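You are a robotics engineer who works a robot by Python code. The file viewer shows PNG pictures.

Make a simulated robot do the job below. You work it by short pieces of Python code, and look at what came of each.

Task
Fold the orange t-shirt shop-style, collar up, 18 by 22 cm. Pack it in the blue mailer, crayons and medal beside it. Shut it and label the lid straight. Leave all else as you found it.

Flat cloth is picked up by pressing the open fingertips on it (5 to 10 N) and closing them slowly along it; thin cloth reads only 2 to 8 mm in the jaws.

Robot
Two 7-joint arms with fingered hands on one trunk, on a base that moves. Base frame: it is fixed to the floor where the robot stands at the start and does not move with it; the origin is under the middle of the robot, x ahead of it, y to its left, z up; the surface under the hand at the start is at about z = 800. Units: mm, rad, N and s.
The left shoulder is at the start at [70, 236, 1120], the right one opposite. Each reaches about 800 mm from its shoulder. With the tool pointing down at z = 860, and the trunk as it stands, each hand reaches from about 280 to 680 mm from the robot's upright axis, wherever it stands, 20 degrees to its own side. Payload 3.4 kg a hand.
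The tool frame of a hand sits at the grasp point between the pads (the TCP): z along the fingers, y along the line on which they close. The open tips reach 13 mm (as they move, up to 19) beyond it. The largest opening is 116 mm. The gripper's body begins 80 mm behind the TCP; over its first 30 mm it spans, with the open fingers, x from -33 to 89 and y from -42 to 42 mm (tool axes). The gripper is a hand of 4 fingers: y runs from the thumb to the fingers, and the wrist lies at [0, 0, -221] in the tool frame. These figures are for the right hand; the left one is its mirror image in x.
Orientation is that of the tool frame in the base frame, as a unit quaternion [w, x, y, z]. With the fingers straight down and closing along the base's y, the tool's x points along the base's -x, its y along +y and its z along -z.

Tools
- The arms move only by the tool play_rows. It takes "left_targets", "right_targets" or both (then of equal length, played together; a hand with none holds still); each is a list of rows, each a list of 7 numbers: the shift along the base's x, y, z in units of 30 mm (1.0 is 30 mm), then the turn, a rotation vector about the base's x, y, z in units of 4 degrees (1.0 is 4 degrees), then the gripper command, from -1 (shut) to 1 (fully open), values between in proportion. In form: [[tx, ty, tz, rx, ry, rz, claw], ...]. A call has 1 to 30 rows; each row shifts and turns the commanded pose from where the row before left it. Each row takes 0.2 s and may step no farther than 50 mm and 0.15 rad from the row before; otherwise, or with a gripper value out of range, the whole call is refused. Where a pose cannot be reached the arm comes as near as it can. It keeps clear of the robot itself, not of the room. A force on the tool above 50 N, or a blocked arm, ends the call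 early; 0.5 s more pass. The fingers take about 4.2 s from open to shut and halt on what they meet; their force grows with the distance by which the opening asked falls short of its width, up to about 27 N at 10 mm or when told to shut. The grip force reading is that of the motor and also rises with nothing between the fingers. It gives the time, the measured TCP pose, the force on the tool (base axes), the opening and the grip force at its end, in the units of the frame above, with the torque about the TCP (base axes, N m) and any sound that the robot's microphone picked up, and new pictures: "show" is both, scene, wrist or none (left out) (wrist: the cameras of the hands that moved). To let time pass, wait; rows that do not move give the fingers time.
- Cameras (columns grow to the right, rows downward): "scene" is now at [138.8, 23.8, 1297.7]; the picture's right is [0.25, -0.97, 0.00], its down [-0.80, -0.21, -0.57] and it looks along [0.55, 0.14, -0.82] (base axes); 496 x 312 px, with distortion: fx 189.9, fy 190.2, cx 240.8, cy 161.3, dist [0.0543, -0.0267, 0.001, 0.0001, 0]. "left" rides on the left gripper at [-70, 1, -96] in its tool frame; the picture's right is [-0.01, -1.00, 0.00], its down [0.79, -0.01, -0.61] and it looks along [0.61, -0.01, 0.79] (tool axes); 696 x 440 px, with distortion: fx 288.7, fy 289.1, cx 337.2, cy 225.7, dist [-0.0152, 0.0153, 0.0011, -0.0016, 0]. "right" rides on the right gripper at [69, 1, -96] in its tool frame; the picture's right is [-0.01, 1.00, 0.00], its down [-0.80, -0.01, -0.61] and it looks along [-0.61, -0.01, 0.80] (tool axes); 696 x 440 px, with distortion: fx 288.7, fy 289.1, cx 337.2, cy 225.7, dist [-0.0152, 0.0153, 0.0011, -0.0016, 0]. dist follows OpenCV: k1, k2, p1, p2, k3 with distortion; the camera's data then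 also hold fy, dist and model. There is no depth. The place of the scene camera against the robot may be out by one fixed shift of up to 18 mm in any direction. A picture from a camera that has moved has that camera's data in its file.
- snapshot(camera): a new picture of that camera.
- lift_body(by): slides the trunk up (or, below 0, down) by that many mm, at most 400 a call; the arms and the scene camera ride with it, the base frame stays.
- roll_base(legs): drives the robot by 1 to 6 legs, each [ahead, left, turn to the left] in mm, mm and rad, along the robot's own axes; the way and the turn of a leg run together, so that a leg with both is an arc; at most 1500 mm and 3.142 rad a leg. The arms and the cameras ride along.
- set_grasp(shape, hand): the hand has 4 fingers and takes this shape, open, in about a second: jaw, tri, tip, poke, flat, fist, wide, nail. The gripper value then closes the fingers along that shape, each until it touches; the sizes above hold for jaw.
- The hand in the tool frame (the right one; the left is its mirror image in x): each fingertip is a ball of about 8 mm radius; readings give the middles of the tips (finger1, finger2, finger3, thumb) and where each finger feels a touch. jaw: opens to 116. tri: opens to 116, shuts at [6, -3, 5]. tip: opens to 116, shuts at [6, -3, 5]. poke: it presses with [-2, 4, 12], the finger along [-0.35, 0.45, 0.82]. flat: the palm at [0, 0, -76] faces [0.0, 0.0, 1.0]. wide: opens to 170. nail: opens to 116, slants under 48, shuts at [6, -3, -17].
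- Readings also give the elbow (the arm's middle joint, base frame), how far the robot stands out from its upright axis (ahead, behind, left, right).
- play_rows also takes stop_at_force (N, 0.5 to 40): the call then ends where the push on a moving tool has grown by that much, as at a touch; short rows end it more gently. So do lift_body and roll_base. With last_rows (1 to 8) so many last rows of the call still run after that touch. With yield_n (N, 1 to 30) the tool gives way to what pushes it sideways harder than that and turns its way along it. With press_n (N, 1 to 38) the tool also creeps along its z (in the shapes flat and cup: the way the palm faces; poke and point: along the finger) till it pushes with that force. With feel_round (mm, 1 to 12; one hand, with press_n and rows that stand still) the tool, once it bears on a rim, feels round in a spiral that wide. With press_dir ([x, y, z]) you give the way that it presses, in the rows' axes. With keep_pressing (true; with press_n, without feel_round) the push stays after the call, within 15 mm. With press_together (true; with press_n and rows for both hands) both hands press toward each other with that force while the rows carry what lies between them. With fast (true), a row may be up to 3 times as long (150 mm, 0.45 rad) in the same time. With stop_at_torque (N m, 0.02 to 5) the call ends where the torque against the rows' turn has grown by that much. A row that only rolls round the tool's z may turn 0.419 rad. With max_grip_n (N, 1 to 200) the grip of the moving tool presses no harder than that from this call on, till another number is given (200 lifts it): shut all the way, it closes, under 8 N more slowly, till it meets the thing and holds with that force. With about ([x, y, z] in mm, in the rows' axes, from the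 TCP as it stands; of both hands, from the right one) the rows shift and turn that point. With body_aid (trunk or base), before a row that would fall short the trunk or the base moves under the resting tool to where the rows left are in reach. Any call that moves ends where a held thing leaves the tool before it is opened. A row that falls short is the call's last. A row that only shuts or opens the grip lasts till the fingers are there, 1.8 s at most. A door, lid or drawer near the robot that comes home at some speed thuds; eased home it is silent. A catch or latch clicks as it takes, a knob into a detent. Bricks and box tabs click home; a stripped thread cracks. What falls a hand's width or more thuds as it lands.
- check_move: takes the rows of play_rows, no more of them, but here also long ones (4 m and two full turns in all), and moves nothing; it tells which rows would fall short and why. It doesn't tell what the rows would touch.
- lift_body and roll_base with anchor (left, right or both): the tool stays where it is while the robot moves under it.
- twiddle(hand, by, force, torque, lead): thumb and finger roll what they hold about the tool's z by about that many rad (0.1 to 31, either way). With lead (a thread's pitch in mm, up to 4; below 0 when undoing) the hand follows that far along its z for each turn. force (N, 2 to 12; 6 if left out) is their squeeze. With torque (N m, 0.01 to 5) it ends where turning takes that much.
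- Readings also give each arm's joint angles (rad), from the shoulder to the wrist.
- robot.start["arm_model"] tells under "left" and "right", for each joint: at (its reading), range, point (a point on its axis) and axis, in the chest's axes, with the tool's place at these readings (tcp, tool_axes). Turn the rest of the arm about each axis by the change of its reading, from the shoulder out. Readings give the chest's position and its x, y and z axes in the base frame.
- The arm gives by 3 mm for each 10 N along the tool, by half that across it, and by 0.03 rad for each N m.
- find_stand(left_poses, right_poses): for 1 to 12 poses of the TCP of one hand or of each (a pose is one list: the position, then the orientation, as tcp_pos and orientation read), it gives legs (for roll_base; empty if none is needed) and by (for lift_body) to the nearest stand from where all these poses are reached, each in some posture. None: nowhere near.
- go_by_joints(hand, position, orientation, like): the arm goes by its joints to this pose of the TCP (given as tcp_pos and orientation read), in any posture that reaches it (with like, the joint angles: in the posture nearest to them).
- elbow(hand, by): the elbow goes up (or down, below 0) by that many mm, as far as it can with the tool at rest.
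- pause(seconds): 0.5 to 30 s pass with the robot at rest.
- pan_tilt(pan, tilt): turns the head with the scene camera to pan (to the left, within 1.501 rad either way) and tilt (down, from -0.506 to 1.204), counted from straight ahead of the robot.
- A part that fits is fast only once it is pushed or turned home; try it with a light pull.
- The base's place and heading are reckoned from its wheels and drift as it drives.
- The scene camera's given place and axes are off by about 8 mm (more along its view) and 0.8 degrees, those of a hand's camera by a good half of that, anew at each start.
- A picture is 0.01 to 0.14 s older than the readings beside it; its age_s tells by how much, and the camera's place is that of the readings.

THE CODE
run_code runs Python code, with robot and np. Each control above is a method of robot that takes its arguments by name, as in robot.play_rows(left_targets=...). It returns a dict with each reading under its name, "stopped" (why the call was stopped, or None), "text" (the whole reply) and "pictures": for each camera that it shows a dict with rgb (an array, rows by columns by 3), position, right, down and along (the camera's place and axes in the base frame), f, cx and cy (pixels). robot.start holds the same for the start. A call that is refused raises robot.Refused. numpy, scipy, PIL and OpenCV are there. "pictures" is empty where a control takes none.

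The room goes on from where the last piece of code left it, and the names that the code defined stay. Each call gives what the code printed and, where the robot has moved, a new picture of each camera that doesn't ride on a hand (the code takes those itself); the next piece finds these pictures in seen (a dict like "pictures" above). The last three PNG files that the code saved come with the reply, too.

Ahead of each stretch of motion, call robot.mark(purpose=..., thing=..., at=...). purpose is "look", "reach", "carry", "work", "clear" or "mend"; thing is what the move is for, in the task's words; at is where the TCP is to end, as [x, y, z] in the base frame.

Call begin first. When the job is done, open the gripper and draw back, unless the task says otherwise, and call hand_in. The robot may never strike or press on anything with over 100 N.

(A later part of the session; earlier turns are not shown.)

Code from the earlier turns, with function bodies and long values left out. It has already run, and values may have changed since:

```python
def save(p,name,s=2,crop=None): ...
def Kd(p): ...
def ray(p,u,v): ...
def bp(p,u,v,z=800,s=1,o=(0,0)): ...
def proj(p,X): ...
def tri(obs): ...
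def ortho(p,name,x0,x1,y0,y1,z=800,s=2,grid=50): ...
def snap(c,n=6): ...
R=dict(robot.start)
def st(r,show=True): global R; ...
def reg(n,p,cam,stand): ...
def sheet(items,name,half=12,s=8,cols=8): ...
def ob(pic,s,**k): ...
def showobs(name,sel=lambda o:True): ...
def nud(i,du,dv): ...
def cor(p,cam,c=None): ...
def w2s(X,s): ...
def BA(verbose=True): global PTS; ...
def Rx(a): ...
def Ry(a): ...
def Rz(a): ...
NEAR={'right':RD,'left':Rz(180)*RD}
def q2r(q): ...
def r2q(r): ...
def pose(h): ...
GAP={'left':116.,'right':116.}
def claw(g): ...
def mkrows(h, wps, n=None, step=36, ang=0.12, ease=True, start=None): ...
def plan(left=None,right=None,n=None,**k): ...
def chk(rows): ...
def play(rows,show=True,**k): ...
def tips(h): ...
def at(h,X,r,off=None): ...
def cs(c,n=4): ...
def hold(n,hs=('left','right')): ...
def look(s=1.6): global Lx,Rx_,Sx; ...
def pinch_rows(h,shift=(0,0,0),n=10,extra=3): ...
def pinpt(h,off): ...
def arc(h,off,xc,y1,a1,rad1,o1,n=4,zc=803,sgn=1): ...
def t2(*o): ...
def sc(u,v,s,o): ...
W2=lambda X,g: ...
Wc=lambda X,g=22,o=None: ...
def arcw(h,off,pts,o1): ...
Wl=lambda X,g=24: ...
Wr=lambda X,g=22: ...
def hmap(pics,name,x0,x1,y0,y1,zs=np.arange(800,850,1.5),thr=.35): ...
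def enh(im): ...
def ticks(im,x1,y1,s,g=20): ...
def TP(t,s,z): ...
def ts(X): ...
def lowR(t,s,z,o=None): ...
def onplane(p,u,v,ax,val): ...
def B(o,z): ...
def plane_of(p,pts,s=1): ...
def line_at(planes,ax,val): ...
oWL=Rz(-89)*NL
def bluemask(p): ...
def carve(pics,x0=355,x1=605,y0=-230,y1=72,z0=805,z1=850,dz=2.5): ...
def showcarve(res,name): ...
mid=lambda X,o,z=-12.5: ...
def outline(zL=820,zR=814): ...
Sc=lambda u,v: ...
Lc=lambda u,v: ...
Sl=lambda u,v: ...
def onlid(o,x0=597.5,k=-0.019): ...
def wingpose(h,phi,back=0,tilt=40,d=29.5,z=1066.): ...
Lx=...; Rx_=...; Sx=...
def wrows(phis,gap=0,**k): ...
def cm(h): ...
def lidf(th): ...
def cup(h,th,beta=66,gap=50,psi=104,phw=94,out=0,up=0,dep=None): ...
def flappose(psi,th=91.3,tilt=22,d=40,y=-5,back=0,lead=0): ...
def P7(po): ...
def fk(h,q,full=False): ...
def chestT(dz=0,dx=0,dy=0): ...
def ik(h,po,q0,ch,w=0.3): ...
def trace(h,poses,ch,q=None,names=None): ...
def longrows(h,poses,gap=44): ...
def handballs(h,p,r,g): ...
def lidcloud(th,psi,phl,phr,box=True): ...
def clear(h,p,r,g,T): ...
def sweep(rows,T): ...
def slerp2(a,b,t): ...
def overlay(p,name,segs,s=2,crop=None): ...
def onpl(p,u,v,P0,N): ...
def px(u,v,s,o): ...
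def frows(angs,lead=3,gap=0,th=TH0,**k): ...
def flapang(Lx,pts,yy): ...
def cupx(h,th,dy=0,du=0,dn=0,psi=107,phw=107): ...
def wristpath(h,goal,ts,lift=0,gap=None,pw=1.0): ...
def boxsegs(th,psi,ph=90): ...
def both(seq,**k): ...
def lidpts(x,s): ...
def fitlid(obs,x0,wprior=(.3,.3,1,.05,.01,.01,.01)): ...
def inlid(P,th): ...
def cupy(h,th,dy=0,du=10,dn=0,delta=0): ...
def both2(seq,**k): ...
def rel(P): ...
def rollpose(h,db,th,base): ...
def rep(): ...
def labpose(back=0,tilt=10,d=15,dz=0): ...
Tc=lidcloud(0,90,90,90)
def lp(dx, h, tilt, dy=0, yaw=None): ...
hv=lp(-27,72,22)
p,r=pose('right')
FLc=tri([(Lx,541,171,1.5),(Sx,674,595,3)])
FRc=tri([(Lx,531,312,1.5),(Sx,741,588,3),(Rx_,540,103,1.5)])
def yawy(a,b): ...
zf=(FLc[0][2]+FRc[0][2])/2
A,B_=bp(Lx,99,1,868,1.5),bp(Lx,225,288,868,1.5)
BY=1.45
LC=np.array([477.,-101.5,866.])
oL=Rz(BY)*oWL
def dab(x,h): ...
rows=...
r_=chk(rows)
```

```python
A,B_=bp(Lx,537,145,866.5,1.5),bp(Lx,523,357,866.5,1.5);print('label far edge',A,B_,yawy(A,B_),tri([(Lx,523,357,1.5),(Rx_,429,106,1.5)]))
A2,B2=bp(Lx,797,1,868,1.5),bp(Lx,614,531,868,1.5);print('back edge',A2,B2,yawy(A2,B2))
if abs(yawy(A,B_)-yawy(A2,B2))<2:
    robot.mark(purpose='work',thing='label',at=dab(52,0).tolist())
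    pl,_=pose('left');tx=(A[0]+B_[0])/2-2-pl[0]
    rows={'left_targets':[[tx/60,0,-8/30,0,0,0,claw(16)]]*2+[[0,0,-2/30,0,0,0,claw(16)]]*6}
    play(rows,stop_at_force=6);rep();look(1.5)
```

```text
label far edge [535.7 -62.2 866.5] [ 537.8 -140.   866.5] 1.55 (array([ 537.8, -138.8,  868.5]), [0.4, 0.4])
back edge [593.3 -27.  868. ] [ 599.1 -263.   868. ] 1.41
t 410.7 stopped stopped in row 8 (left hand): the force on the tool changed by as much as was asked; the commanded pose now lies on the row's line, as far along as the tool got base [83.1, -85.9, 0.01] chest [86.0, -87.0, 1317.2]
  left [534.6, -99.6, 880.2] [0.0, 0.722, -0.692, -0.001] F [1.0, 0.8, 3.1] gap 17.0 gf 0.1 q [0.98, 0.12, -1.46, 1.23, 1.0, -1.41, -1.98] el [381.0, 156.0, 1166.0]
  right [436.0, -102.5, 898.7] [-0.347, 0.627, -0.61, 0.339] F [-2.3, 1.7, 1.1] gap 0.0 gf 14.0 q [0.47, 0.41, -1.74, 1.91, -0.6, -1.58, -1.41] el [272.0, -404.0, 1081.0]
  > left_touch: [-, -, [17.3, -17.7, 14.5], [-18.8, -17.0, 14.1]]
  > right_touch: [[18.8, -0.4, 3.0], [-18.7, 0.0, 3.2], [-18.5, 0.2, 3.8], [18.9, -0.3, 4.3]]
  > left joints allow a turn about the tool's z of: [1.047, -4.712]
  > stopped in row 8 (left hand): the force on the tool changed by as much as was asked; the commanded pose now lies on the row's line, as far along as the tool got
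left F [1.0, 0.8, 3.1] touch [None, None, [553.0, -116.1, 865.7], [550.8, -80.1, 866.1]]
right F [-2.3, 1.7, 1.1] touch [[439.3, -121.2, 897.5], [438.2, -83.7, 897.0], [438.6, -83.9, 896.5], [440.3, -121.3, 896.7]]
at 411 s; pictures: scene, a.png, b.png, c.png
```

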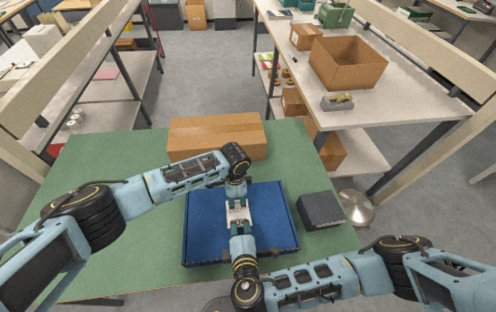

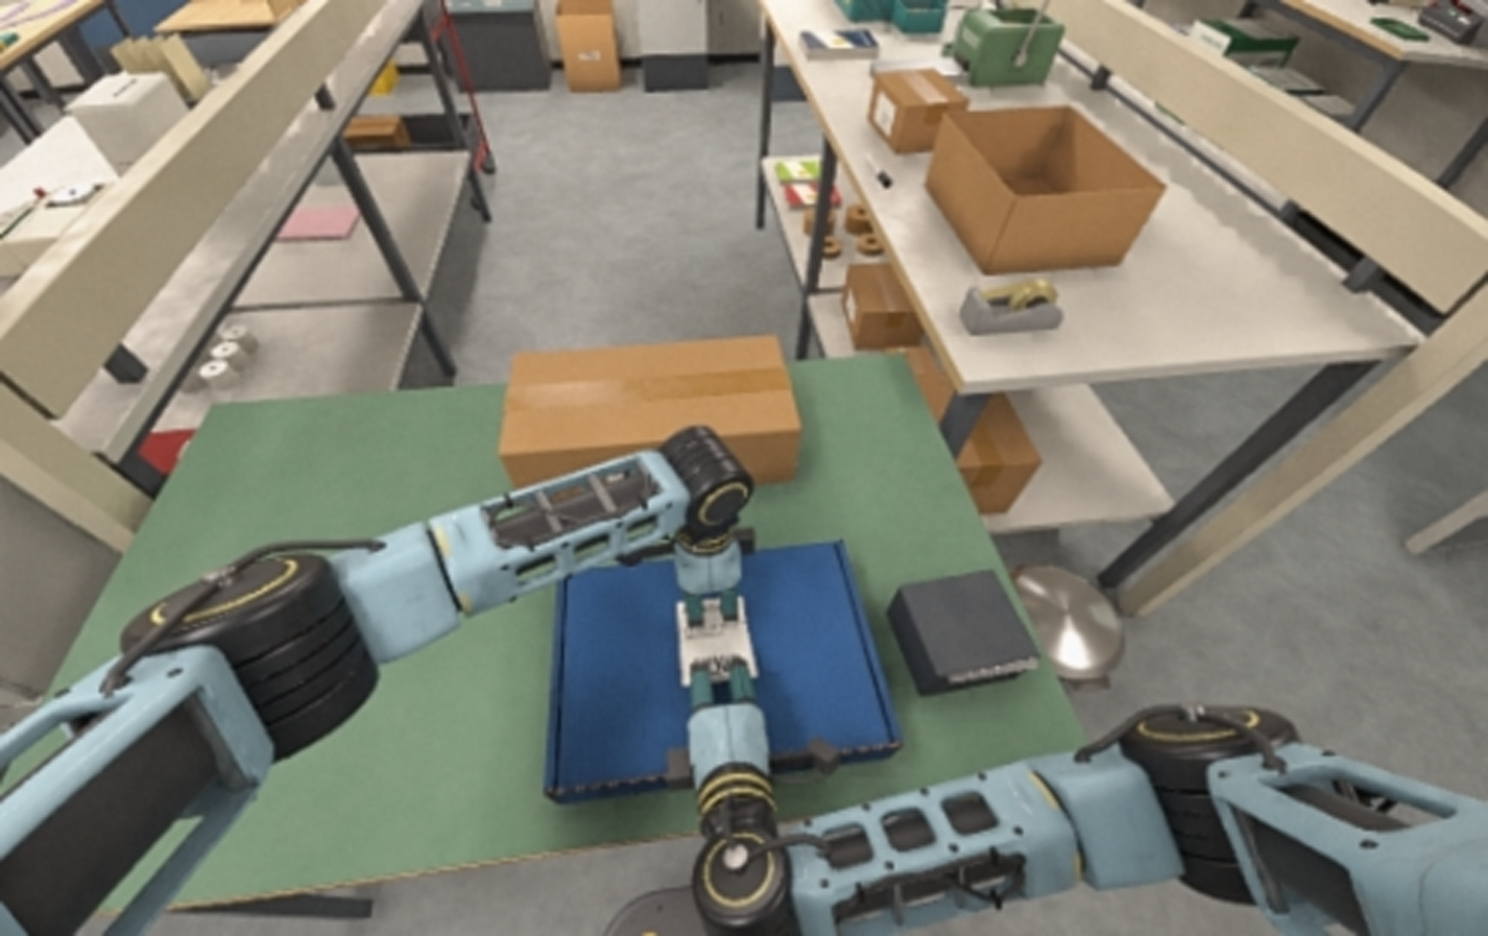

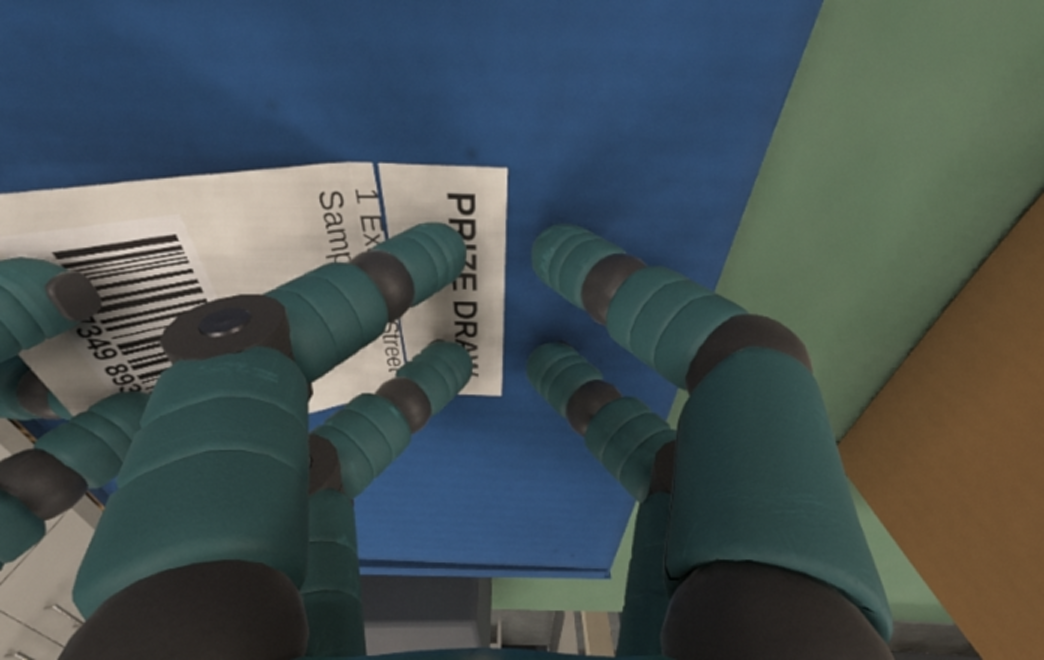

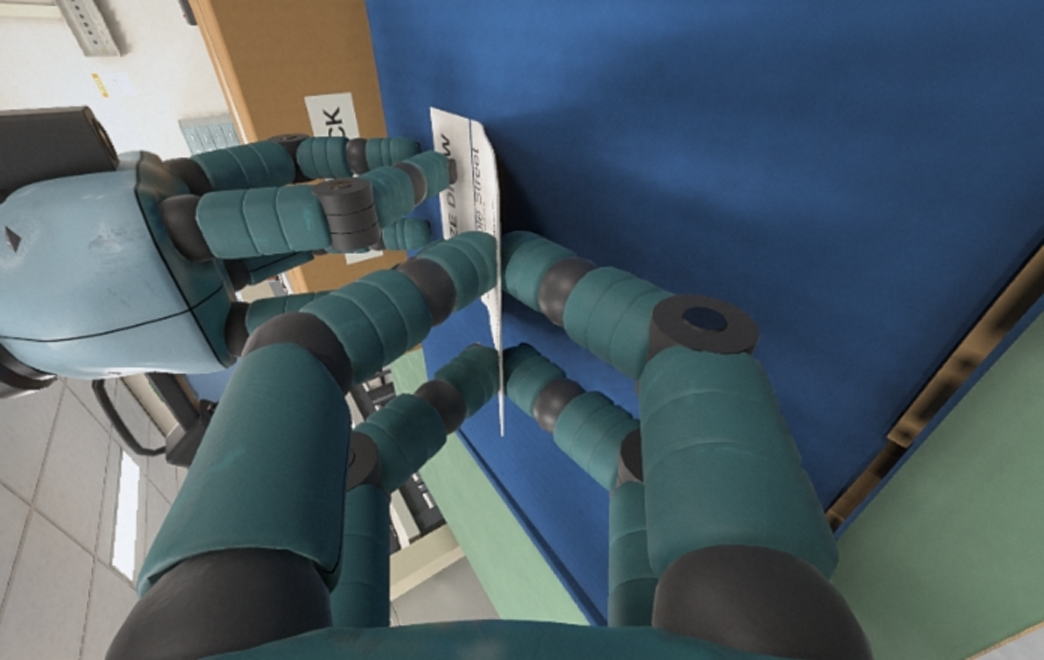

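```python
GAP['left']=16
d_=Rz(BY).apply([-1,0,0])
rr=[[0,0,0,0,0,0,claw(13)]]*2+[[*map(float,(d_*a+[0,0,b])/30),0,0,0,claw(13)] for a,b in ((6,0),(10,0),(12,1),(14,5),(12,8))]
ll=[[0,0,-0.5/30,0,0,0,claw(16)]]*2+[[0,0,0,0,0,0,claw(16)]]*5
robot.mark(purpose='clear',thing='label',at=(pose('right')[0]+d_*54+[0,0,14]).tolist())
play({'left_targets':ll,'right_targets':rr});rep();look(1.5)
```

```text
t 413.4 stopped None base [83.1, -85.9, 0.01] chest [85.8, -87.0, 1317.3]
  left [534.8, -99.6, 880.3] [-0.001, 0.722, -0.692, -0.002] F [1.5, 0.7, 4.2] gap 17.0 gf 0.0 q [0.98, 0.12, -1.46, 1.23, 1.0, -1.41, -1.98] el [381.0, 156.0, 1166.0]
  right [382.3, -104.3, 912.7] [-0.346, 0.627, -0.61, 0.338] F [-1.6, 1.2, 0.2] gap 11.5 gf 0.0 q [0.4, 0.41, -1.81, 2.01, -0.7, -1.71, -1.42] el [252.0, -405.0, 1073.0]
  > left_touch: [-, -, [18.2, -17.2, 13.9], [-23.0, -18.9, 13.5]]
  > right_touch: [[19.8, 6.9, 2.1], -, -, -]
  > left joints allow a turn about the tool's z of: [1.047, -4.712]
  > right joints allow a turn about the tool's z of: [4.887, -2.443]
left F [1.5, 0.7, 4.2] touch [None, None, [552.7, -117.0, 866.3], [552.7, -75.8, 866.9]]
right F [-1.6, 1.2, 0.2] touch [[380.9, -124.2, 905.8], None, None, None]
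at 413 s; pictures: scene, a.png, b.png, c.png
```

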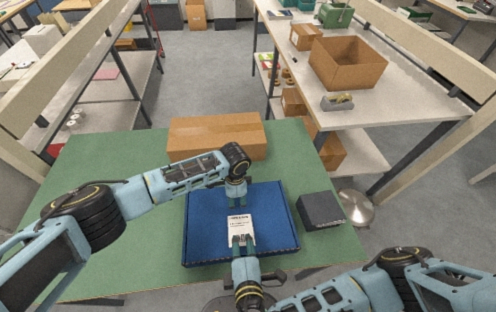

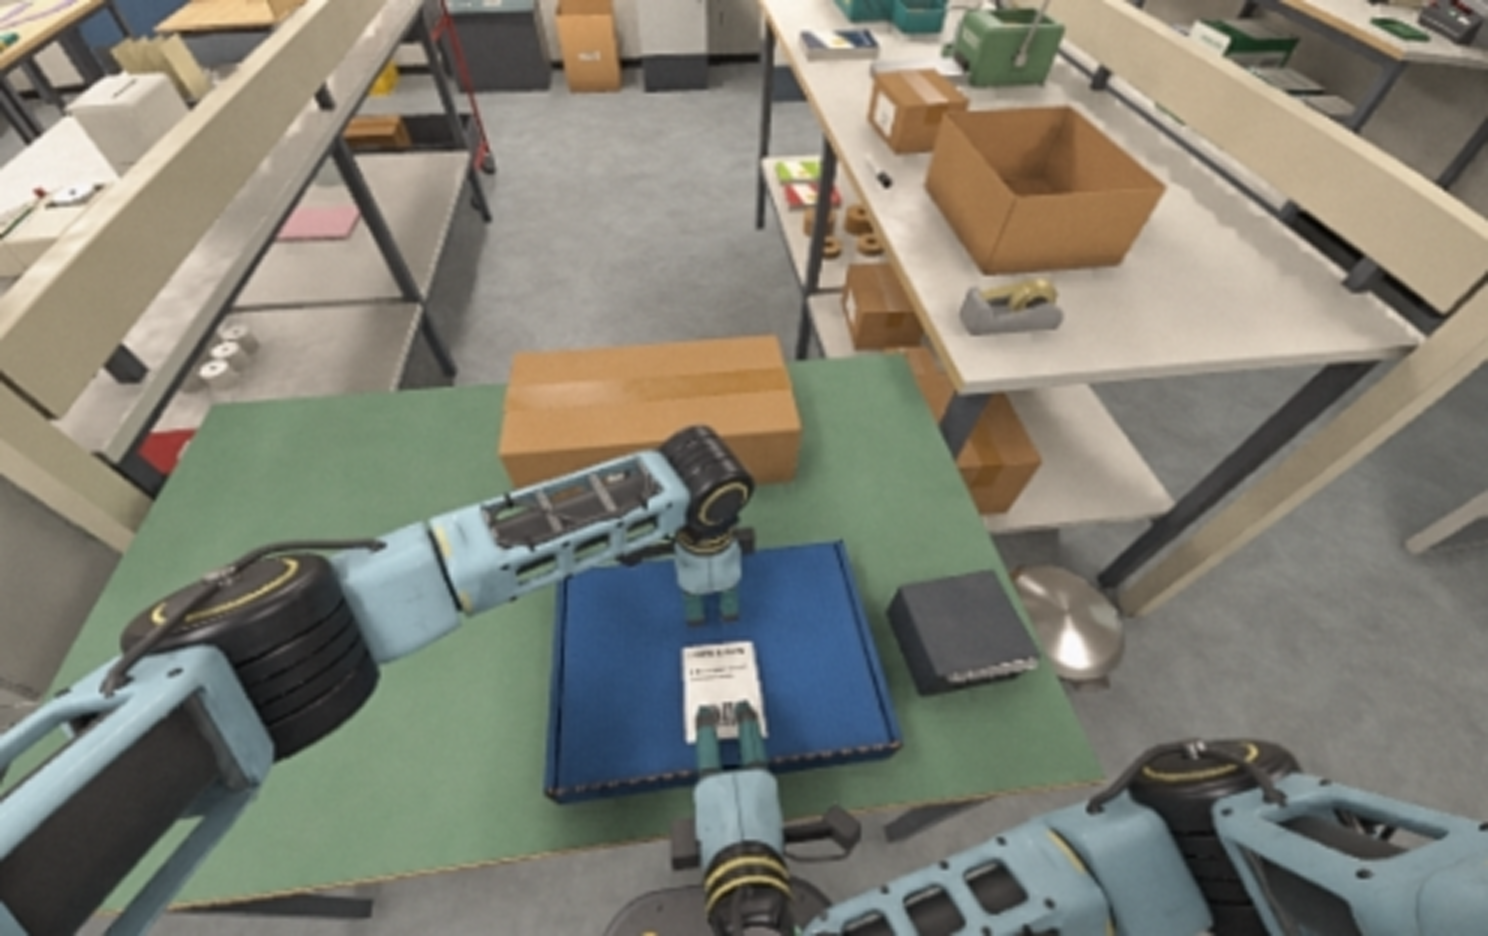

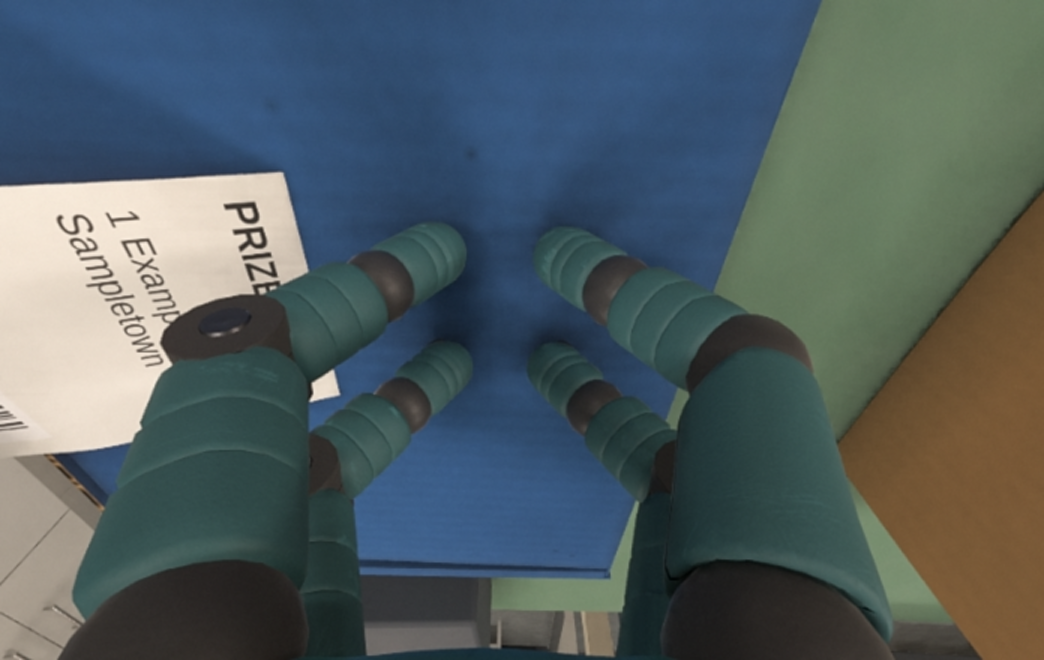

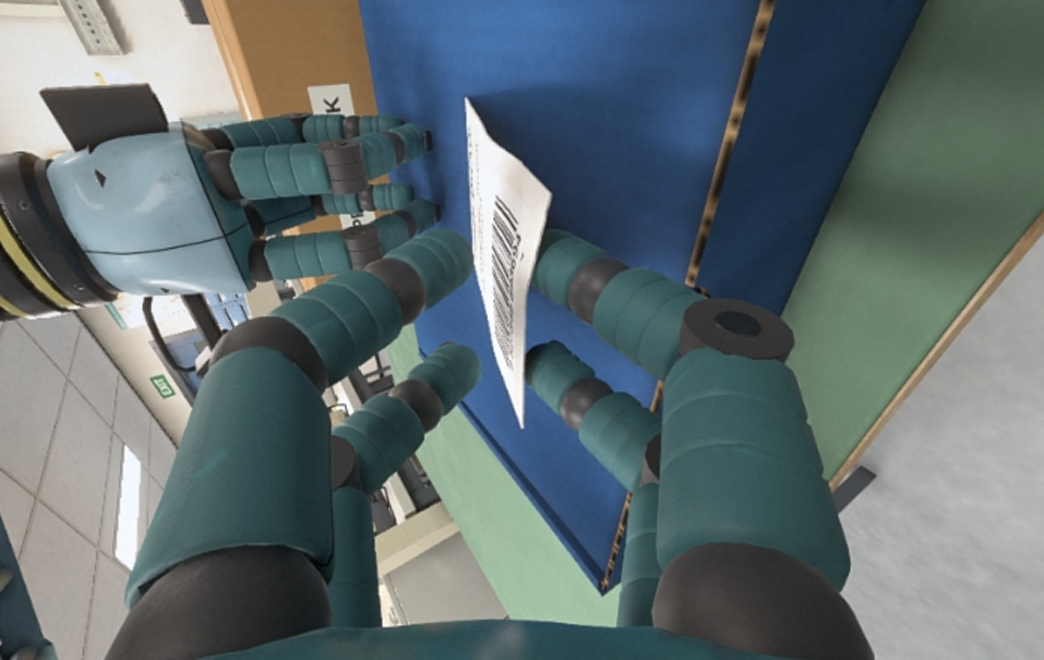

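```python
A,B_=bp(Lx,284,172,866,1.5),bp(Lx,340,395,866,1.5);print('label far edge',A,B_,yawy(A,B_),tri([(Lx,340,395,1.5),(Rx_,467,97,1.5)]))
p,r=pose('right')
for ob in ([(Rx_,551,195,1.5),(Sx,768,737,3)],[(Rx_,523,429,1.5),(Sx,686,743,3)]):
    X=tri(ob);print(X,np.round(r.inv().apply(X[0]-p),1))
print(tips('left'),R['left_fingertips'],R['right_fingertips'])
save(Rx_,'c.png',4,(270,50,430,310))
```

```text
label far edge [478.3 -66.8 866. ] [ 478.6 -143.7  866. ] 0.22 (array([ 479.1, -143.1,  867. ]), [0.2, 0.2])
(array([ 369.2, -143.1,  906.7]), [0.5, 0.5]) [38.4 12.6 -8.7]
(array([372.2, -65.7, 908.8]), [1.6, 1.6]) [-38.9   8.1  -5.6]
[[ 517.6  -81.5  876.1]
 [ 519.8 -119.3  876.1]
 [ 551.8 -117.8  875.5]
 [ 550.1  -80.7  876.3]] [[-18.8, 16.4, 4.3], [19.1, 15.8, 4.1], [18.9, -16.2, 4.7], [-18.2, -16.1, 4.1]] [[18.6, 13.5, 3.6], [-18.6, 15.0, 5.9], [-19.3, -13.9, 4.6], [18.9, -14.3, 5.3]]
at 413 s; pictures: c.png
```

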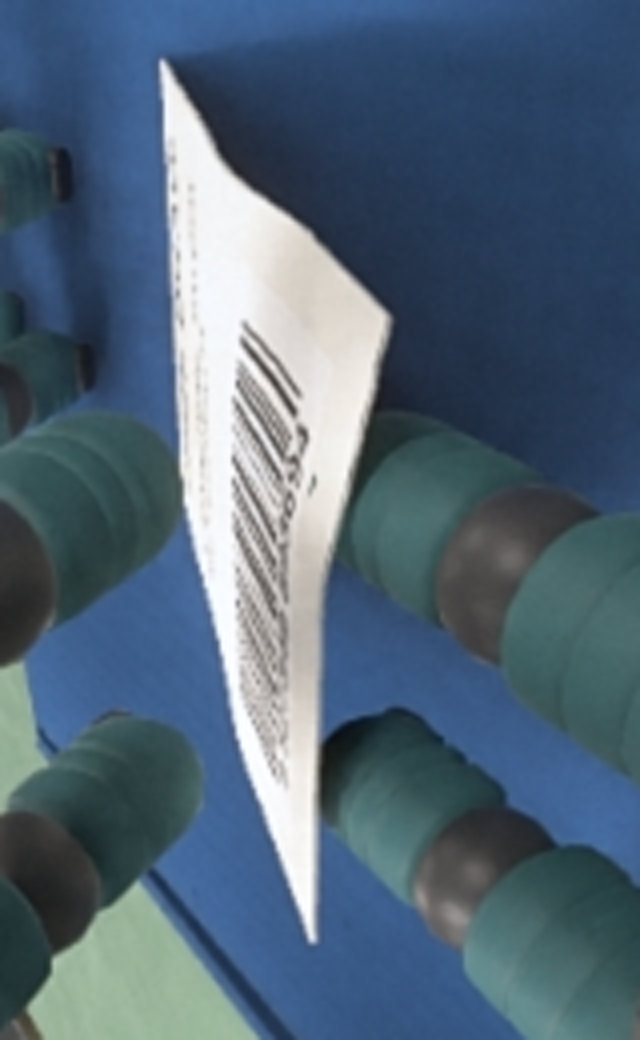

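```python
robot.mark(purpose='mend',thing='label',at=lp(-28,66,23)[0].tolist())
play({'right_targets':[[0,0,0,0,0,0,-1.0]]*4,'left_targets':[[0,0,10/30,0,0,0,claw(16)],[0,0,20/30,0,0,0,claw(16)],[0,0,20/30,0,0,0,claw(16)],[0,0,10/30,0,0,0,claw(16)]]},max_grip_n=14,show=False)
print(R['stopped'],R['right_finger_gap'],R['right_grip_force']);rep()
if R['right_grip_force']<8: play({'right_targets':[[0,0,0,0,0,0,-1.0]]},show=False);print(R['right_finger_gap'],R['right_grip_force']);rep()
look(1.5)
```

```text
None 0.0 14.5
left F [1.1, -0.2, -0.2] touch []
right F [-1.5, 1.3, 0.1] touch [[383.4, -122.9, 908.0], [384.3, -86.1, 909.6], [385.6, -85.7, 910.8], [383.6, -123.9, 907.7]]
at 415 s; pictures: scene, a.png, b.png, c.png
```

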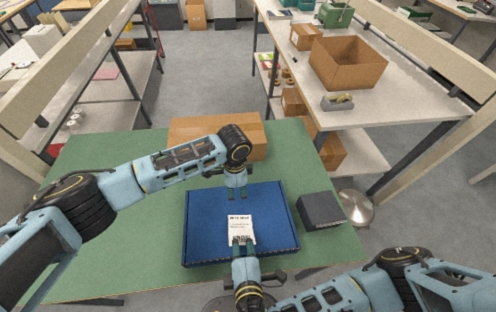

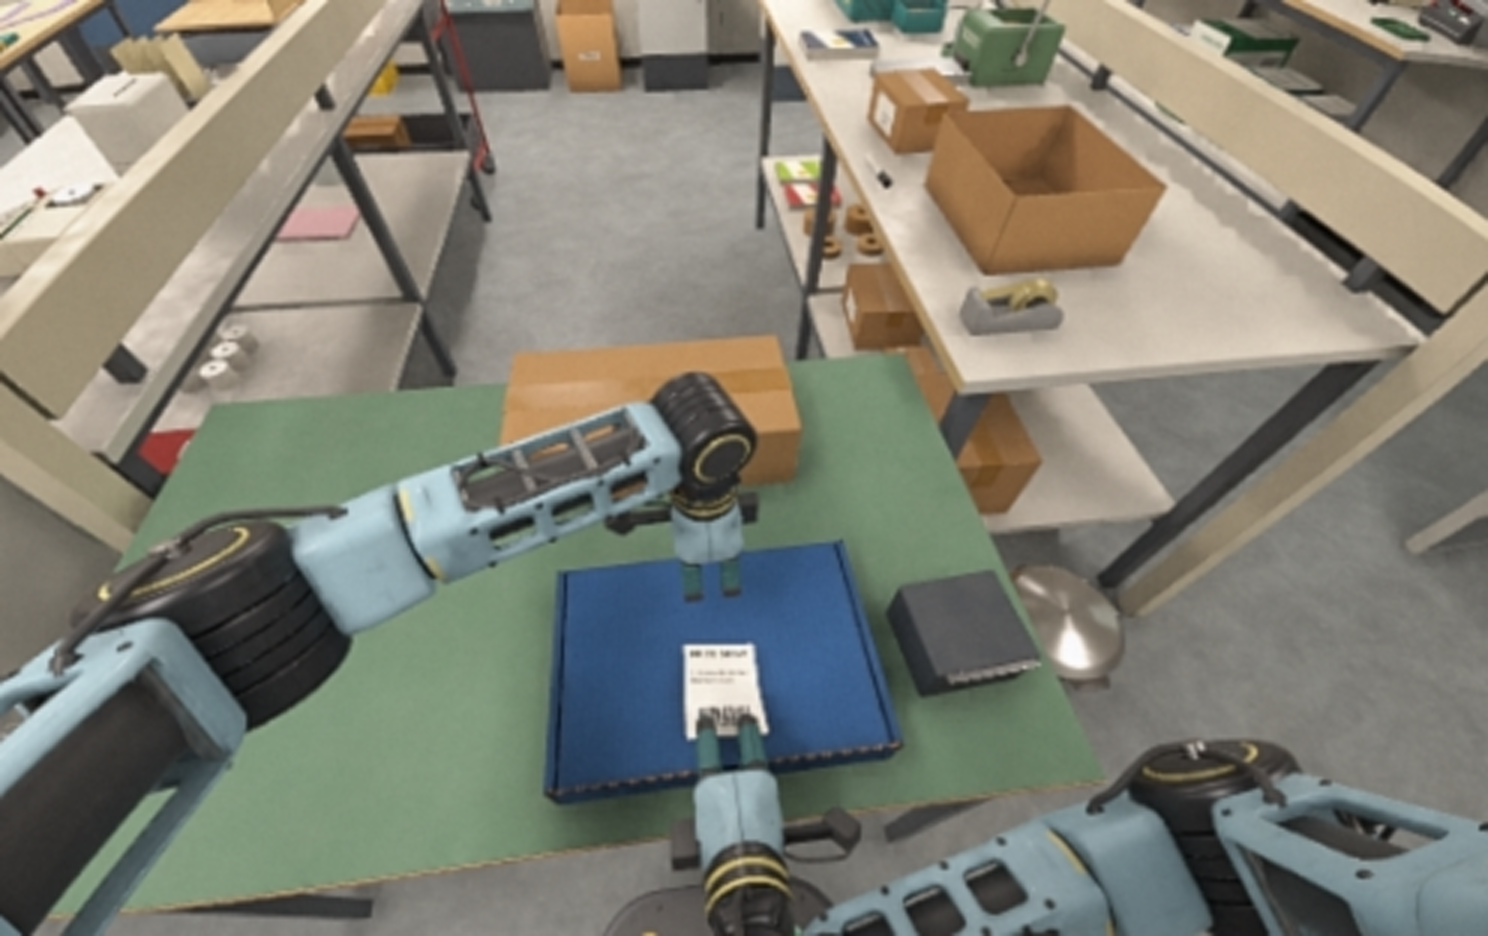

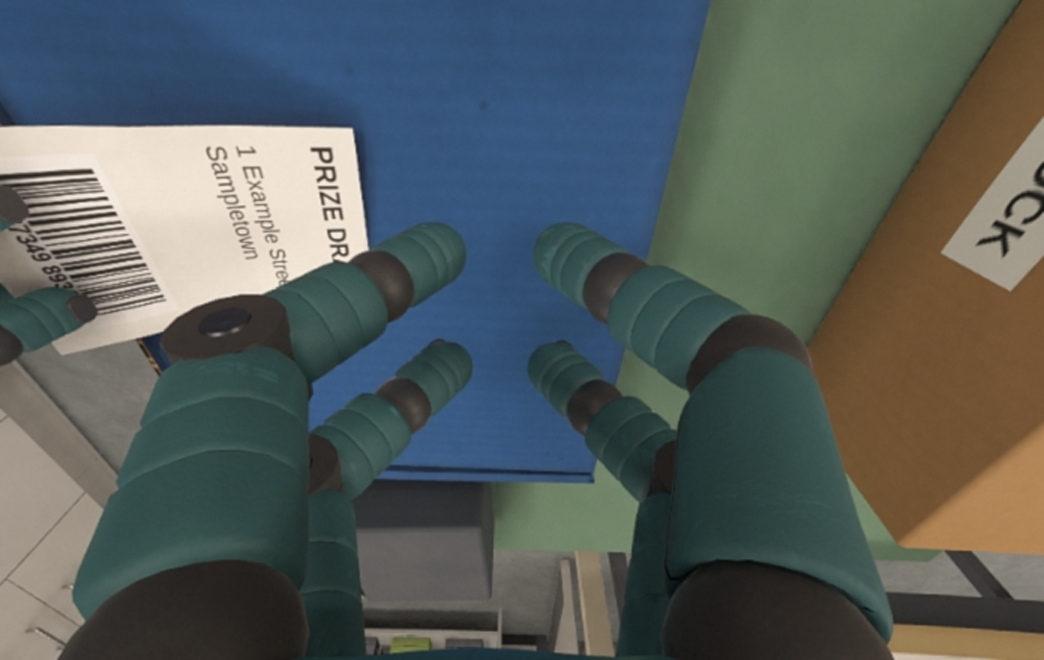

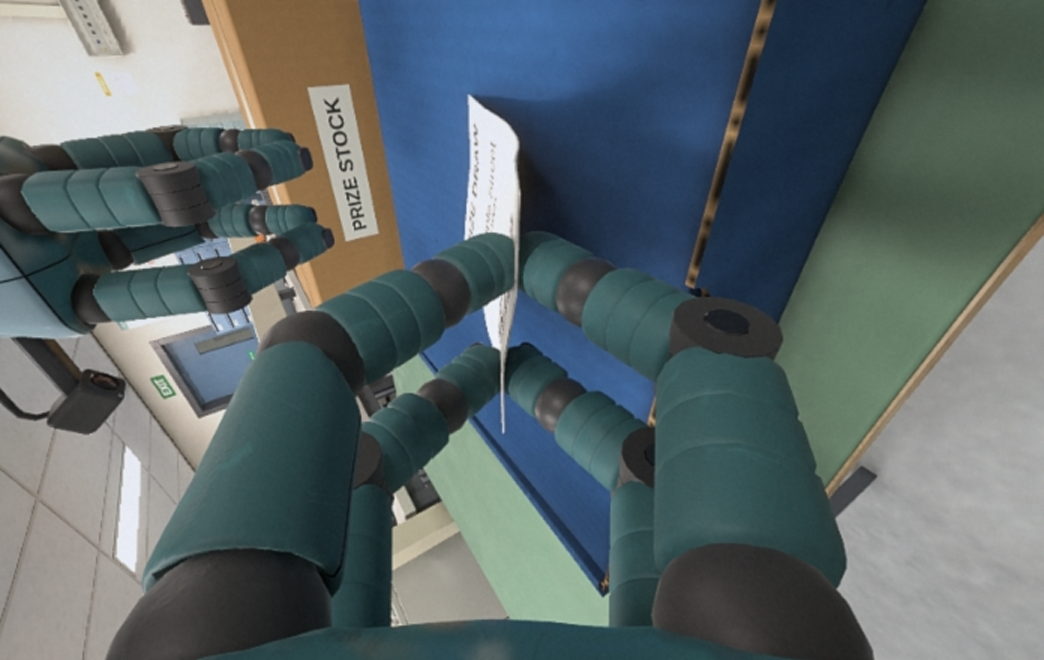

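```python
A,B_=bp(Lx,353,128,866,1.5),bp(Lx,369,245,866,1.5);ya=yawy(A,B_);print(A,B_,ya,bp(Rx_,469,95,866,1.5),yawy(A,bp(Rx_,469,95,866,1.5)))
HY=BY+np.clip(BY-ya,-4,4)*0.8;print('hand yaw',HY)
hv=lp(-28,66,22,dy=-1,yaw=HY);p,r=pose('right')
rows=plan(right=[(p+[6,0,20],slerp2(r,hv[1],.5),0),(p+[30,0,26],hv[1],0),(*hv,0)],step=16)
rows['left_targets']=[[0,0,0,0,0,0,-1.0]]*len(rows['right_targets'])
sweep(rows,Tc)
play(rows,max_grip_n=14);rep();look(1.5)
```

```text
[478.2 -69.3 866. ] [ 477.8 -114.7  866. ] -0.5 [ 479.6 -144.1  866. ] 1.07
hand yaw 3.01
right [28.6, 38.4, 41.1, 40.4, 38.2, 35.6]
left [57.5, 57.5, 57.5, 57.5, 57.5, 57.5]
t 417.3 stopped None base [83.1, -85.9, 0.01] chest [86.5, -87.2, 1317.3]
  left [534.8, -100.4, 938.9] [0.001, 0.722, -0.692, -0.002] F [1.3, -0.2, -0.3] gap 0.0 gf 3.0 q [1.05, 0.16, -1.4, 1.38, 1.05, -1.54, -1.93] el [391.0, 168.0, 1184.0]
  right [445.0, -103.2, 933.6] [-0.406, 0.601, -0.572, 0.385] F [-1.8, 1.0, -0.1] gap 0.0 gf 14.1 q [0.49, 0.43, -1.78, 1.94, -0.78, -1.62, -1.4] el [275.0, -408.0, 1085.0]
  > right_touch: [[18.7, 3.5, 2.8], [-19.3, 0.6, 2.1], [-19.0, -0.2, 4.1], [18.4, 3.7, 3.4]]
  > left joints allow a turn about the tool's z of: [1.047, -4.712]
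  > right joints allow a turn about the tool's z of: [4.712, -2.443]
left F [1.3, -0.2, -0.3] touch []
right F [-1.8, 1.0, -0.1] touch [[447.2, -121.8, 929.3], [445.7, -83.8, 932.3], [447.9, -84.0, 932.3], [447.7, -121.5, 928.9]]
at 417 s; pictures: scene, a.png, b.png, c.png
```

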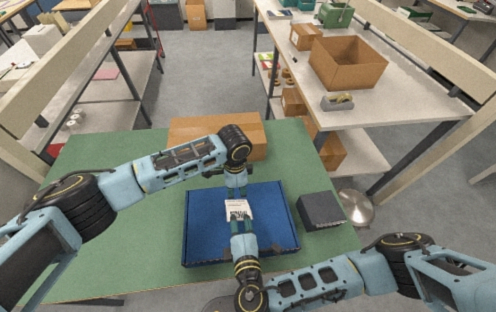

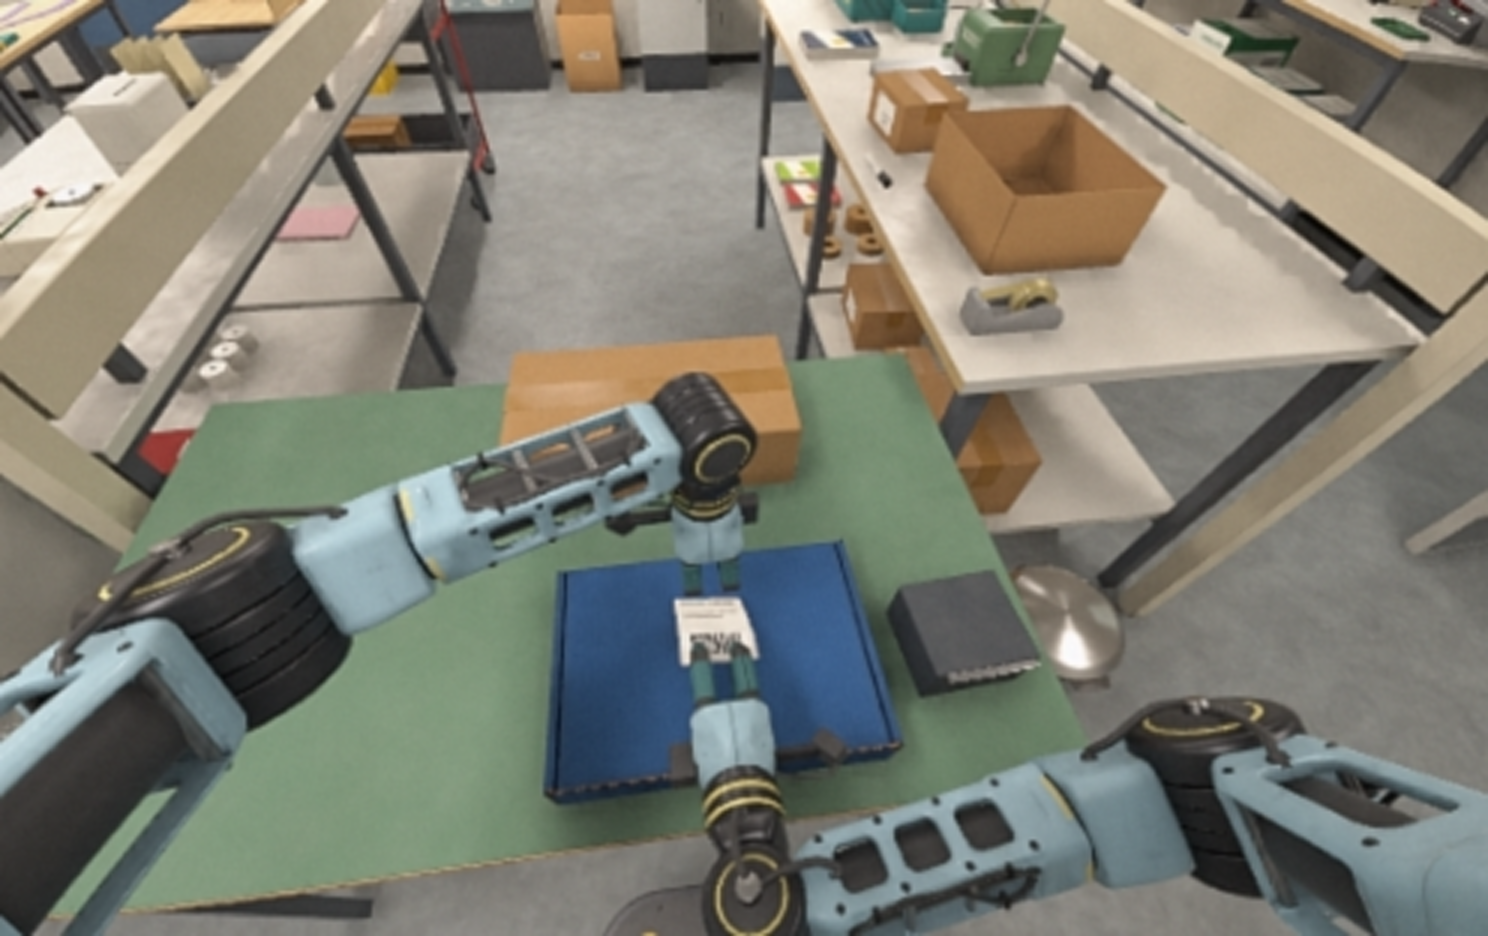

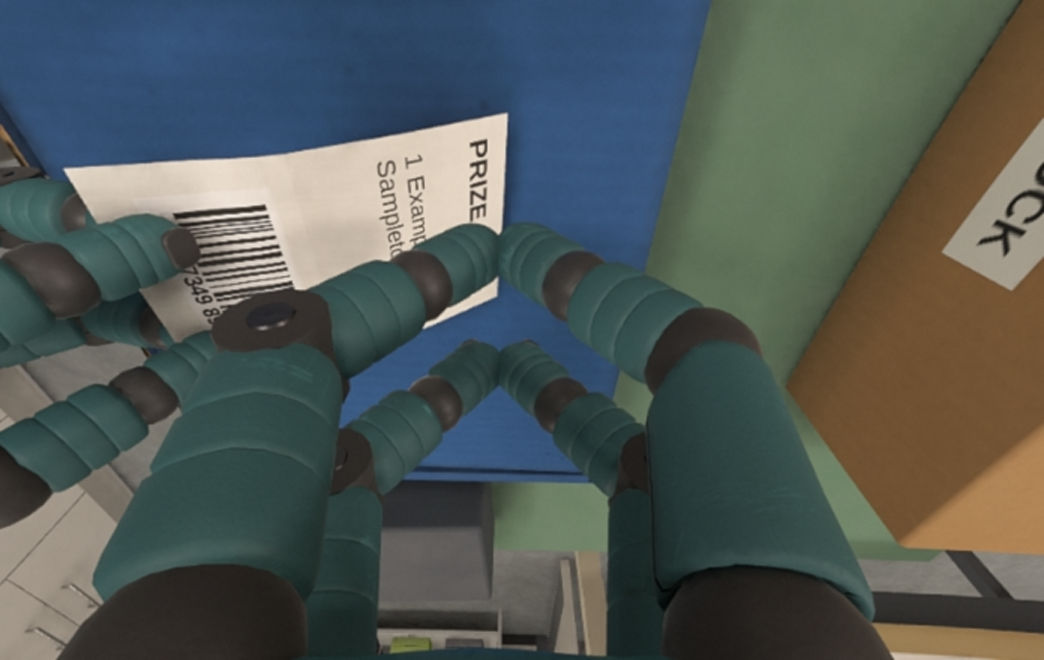

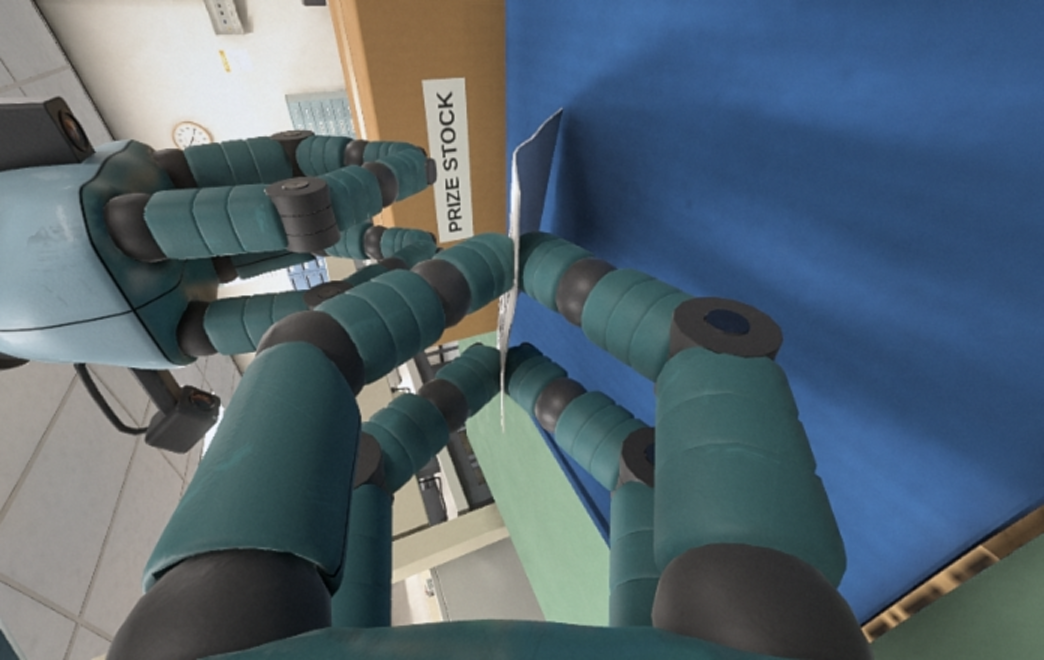

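```python
FL_=tri([(Lx,508,113,1.5),(Sx,675,600,3)]);FR_=tri([(Lx,497,296,1.5),(Rx_,563,108,1.5),(Sx,740,597,3)]);NL_=tri([(Lx,64,168,1.5),(Rx_,503,433,1.5),(Sx,680,665,3)]);NR_=tri([(Sx,759,659,3),(Rx_,516,225,1.5)])
print(FL_,FR_,NL_,NR_)
p,r=pose('right')
for X in (FL_,FR_,NL_,NR_): print(np.round(r.inv().apply(X[0]-p),1))
print(R['right_fingertips'])
```

```text
(array([533.1, -59.7, 876.4]), [0.1, 0.1]) (array([ 532.6, -135.4,  869. ]), [0.5, 0.1, 0.5]) (array([436.1, -65.4, 935.8]), [0.7, 0.9, 1.4]) (array([ 432.6, -140.2,  935.1]), [1.9, 1.9])
[-38.9  19.3 105.1]
[ 36.7  27.7 103.8]
[-38.2   0.6  -7.3]
[ 36.3   3.9 -13.8]
[[18.8, 9.6, 2.9], [-19.2, 6.5, 3.5], [-18.9, -4.6, 3.9], [19.6, -1.3, 2.9]]
at 417 s; pictures: none, as the robot has not moved
```

```python
rows=plan(right=[(*lp(-31,54,25,dy=-1,yaw=HY),0),(*lp(-35,43,29,dy=-1,yaw=HY),0),(*lp(-38,33,32,dy=-1,yaw=HY),0)],left=[(dab(43,24),oL,0)],step=11)
sweep(rows,Tc)
robot.mark(purpose='carry',thing='label',at=lp(-38,33,32,dy=-1,yaw=HY)[0].tolist())
play(rows);rep();look(1.5)
```

```text
left [52.6, 43.8, 35.1, 26.3, 21.6]
right [32.0, 25.3, 18.5, 11.4, 7.6]
t 418.9 stopped None base [83.1, -85.9, 0.01] chest [86.5, -87.2, 1317.3]
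  left [520.2, -99.8, 903.1] [-0.001, 0.722, -0.691, 0.001] F [0.3, 0.8, 0.5] gap 0.0 gf 3.1 q [0.98, 0.17, -1.44, 1.38, 1.0, -1.48, -1.91] el [382.0, 170.0, 1169.0]
  right [435.6, -104.0, 901.0] [-0.353, 0.634, -0.602, 0.334] F [-2.0, 1.5, 1.6] gap 0.0 gf 13.9 q [0.48, 0.43, -1.75, 1.94, -0.61, -1.57, -1.42] el [273.0, -410.0, 1085.0]
  > right_touch: [[18.5, 4.1, 4.0], [-19.5, 0.8, 2.4], [-18.9, -0.2, 3.9], [18.8, 4.4, 3.0]]
  > left joints allow a turn about the tool's z of: [1.222, -4.538]
  > right joints allow a turn about the tool's z of: [5.061, -2.443]
left F [0.3, 0.8, 0.5] touch []
right F [-2.0, 1.5, 1.6] touch [[437.8, -122.4, 895.4], [436.2, -84.4, 899.1], [438.0, -84.9, 899.1], [436.8, -122.8, 895.7]]
at 419 s; pictures: scene, a.png, b.png, c.png
```

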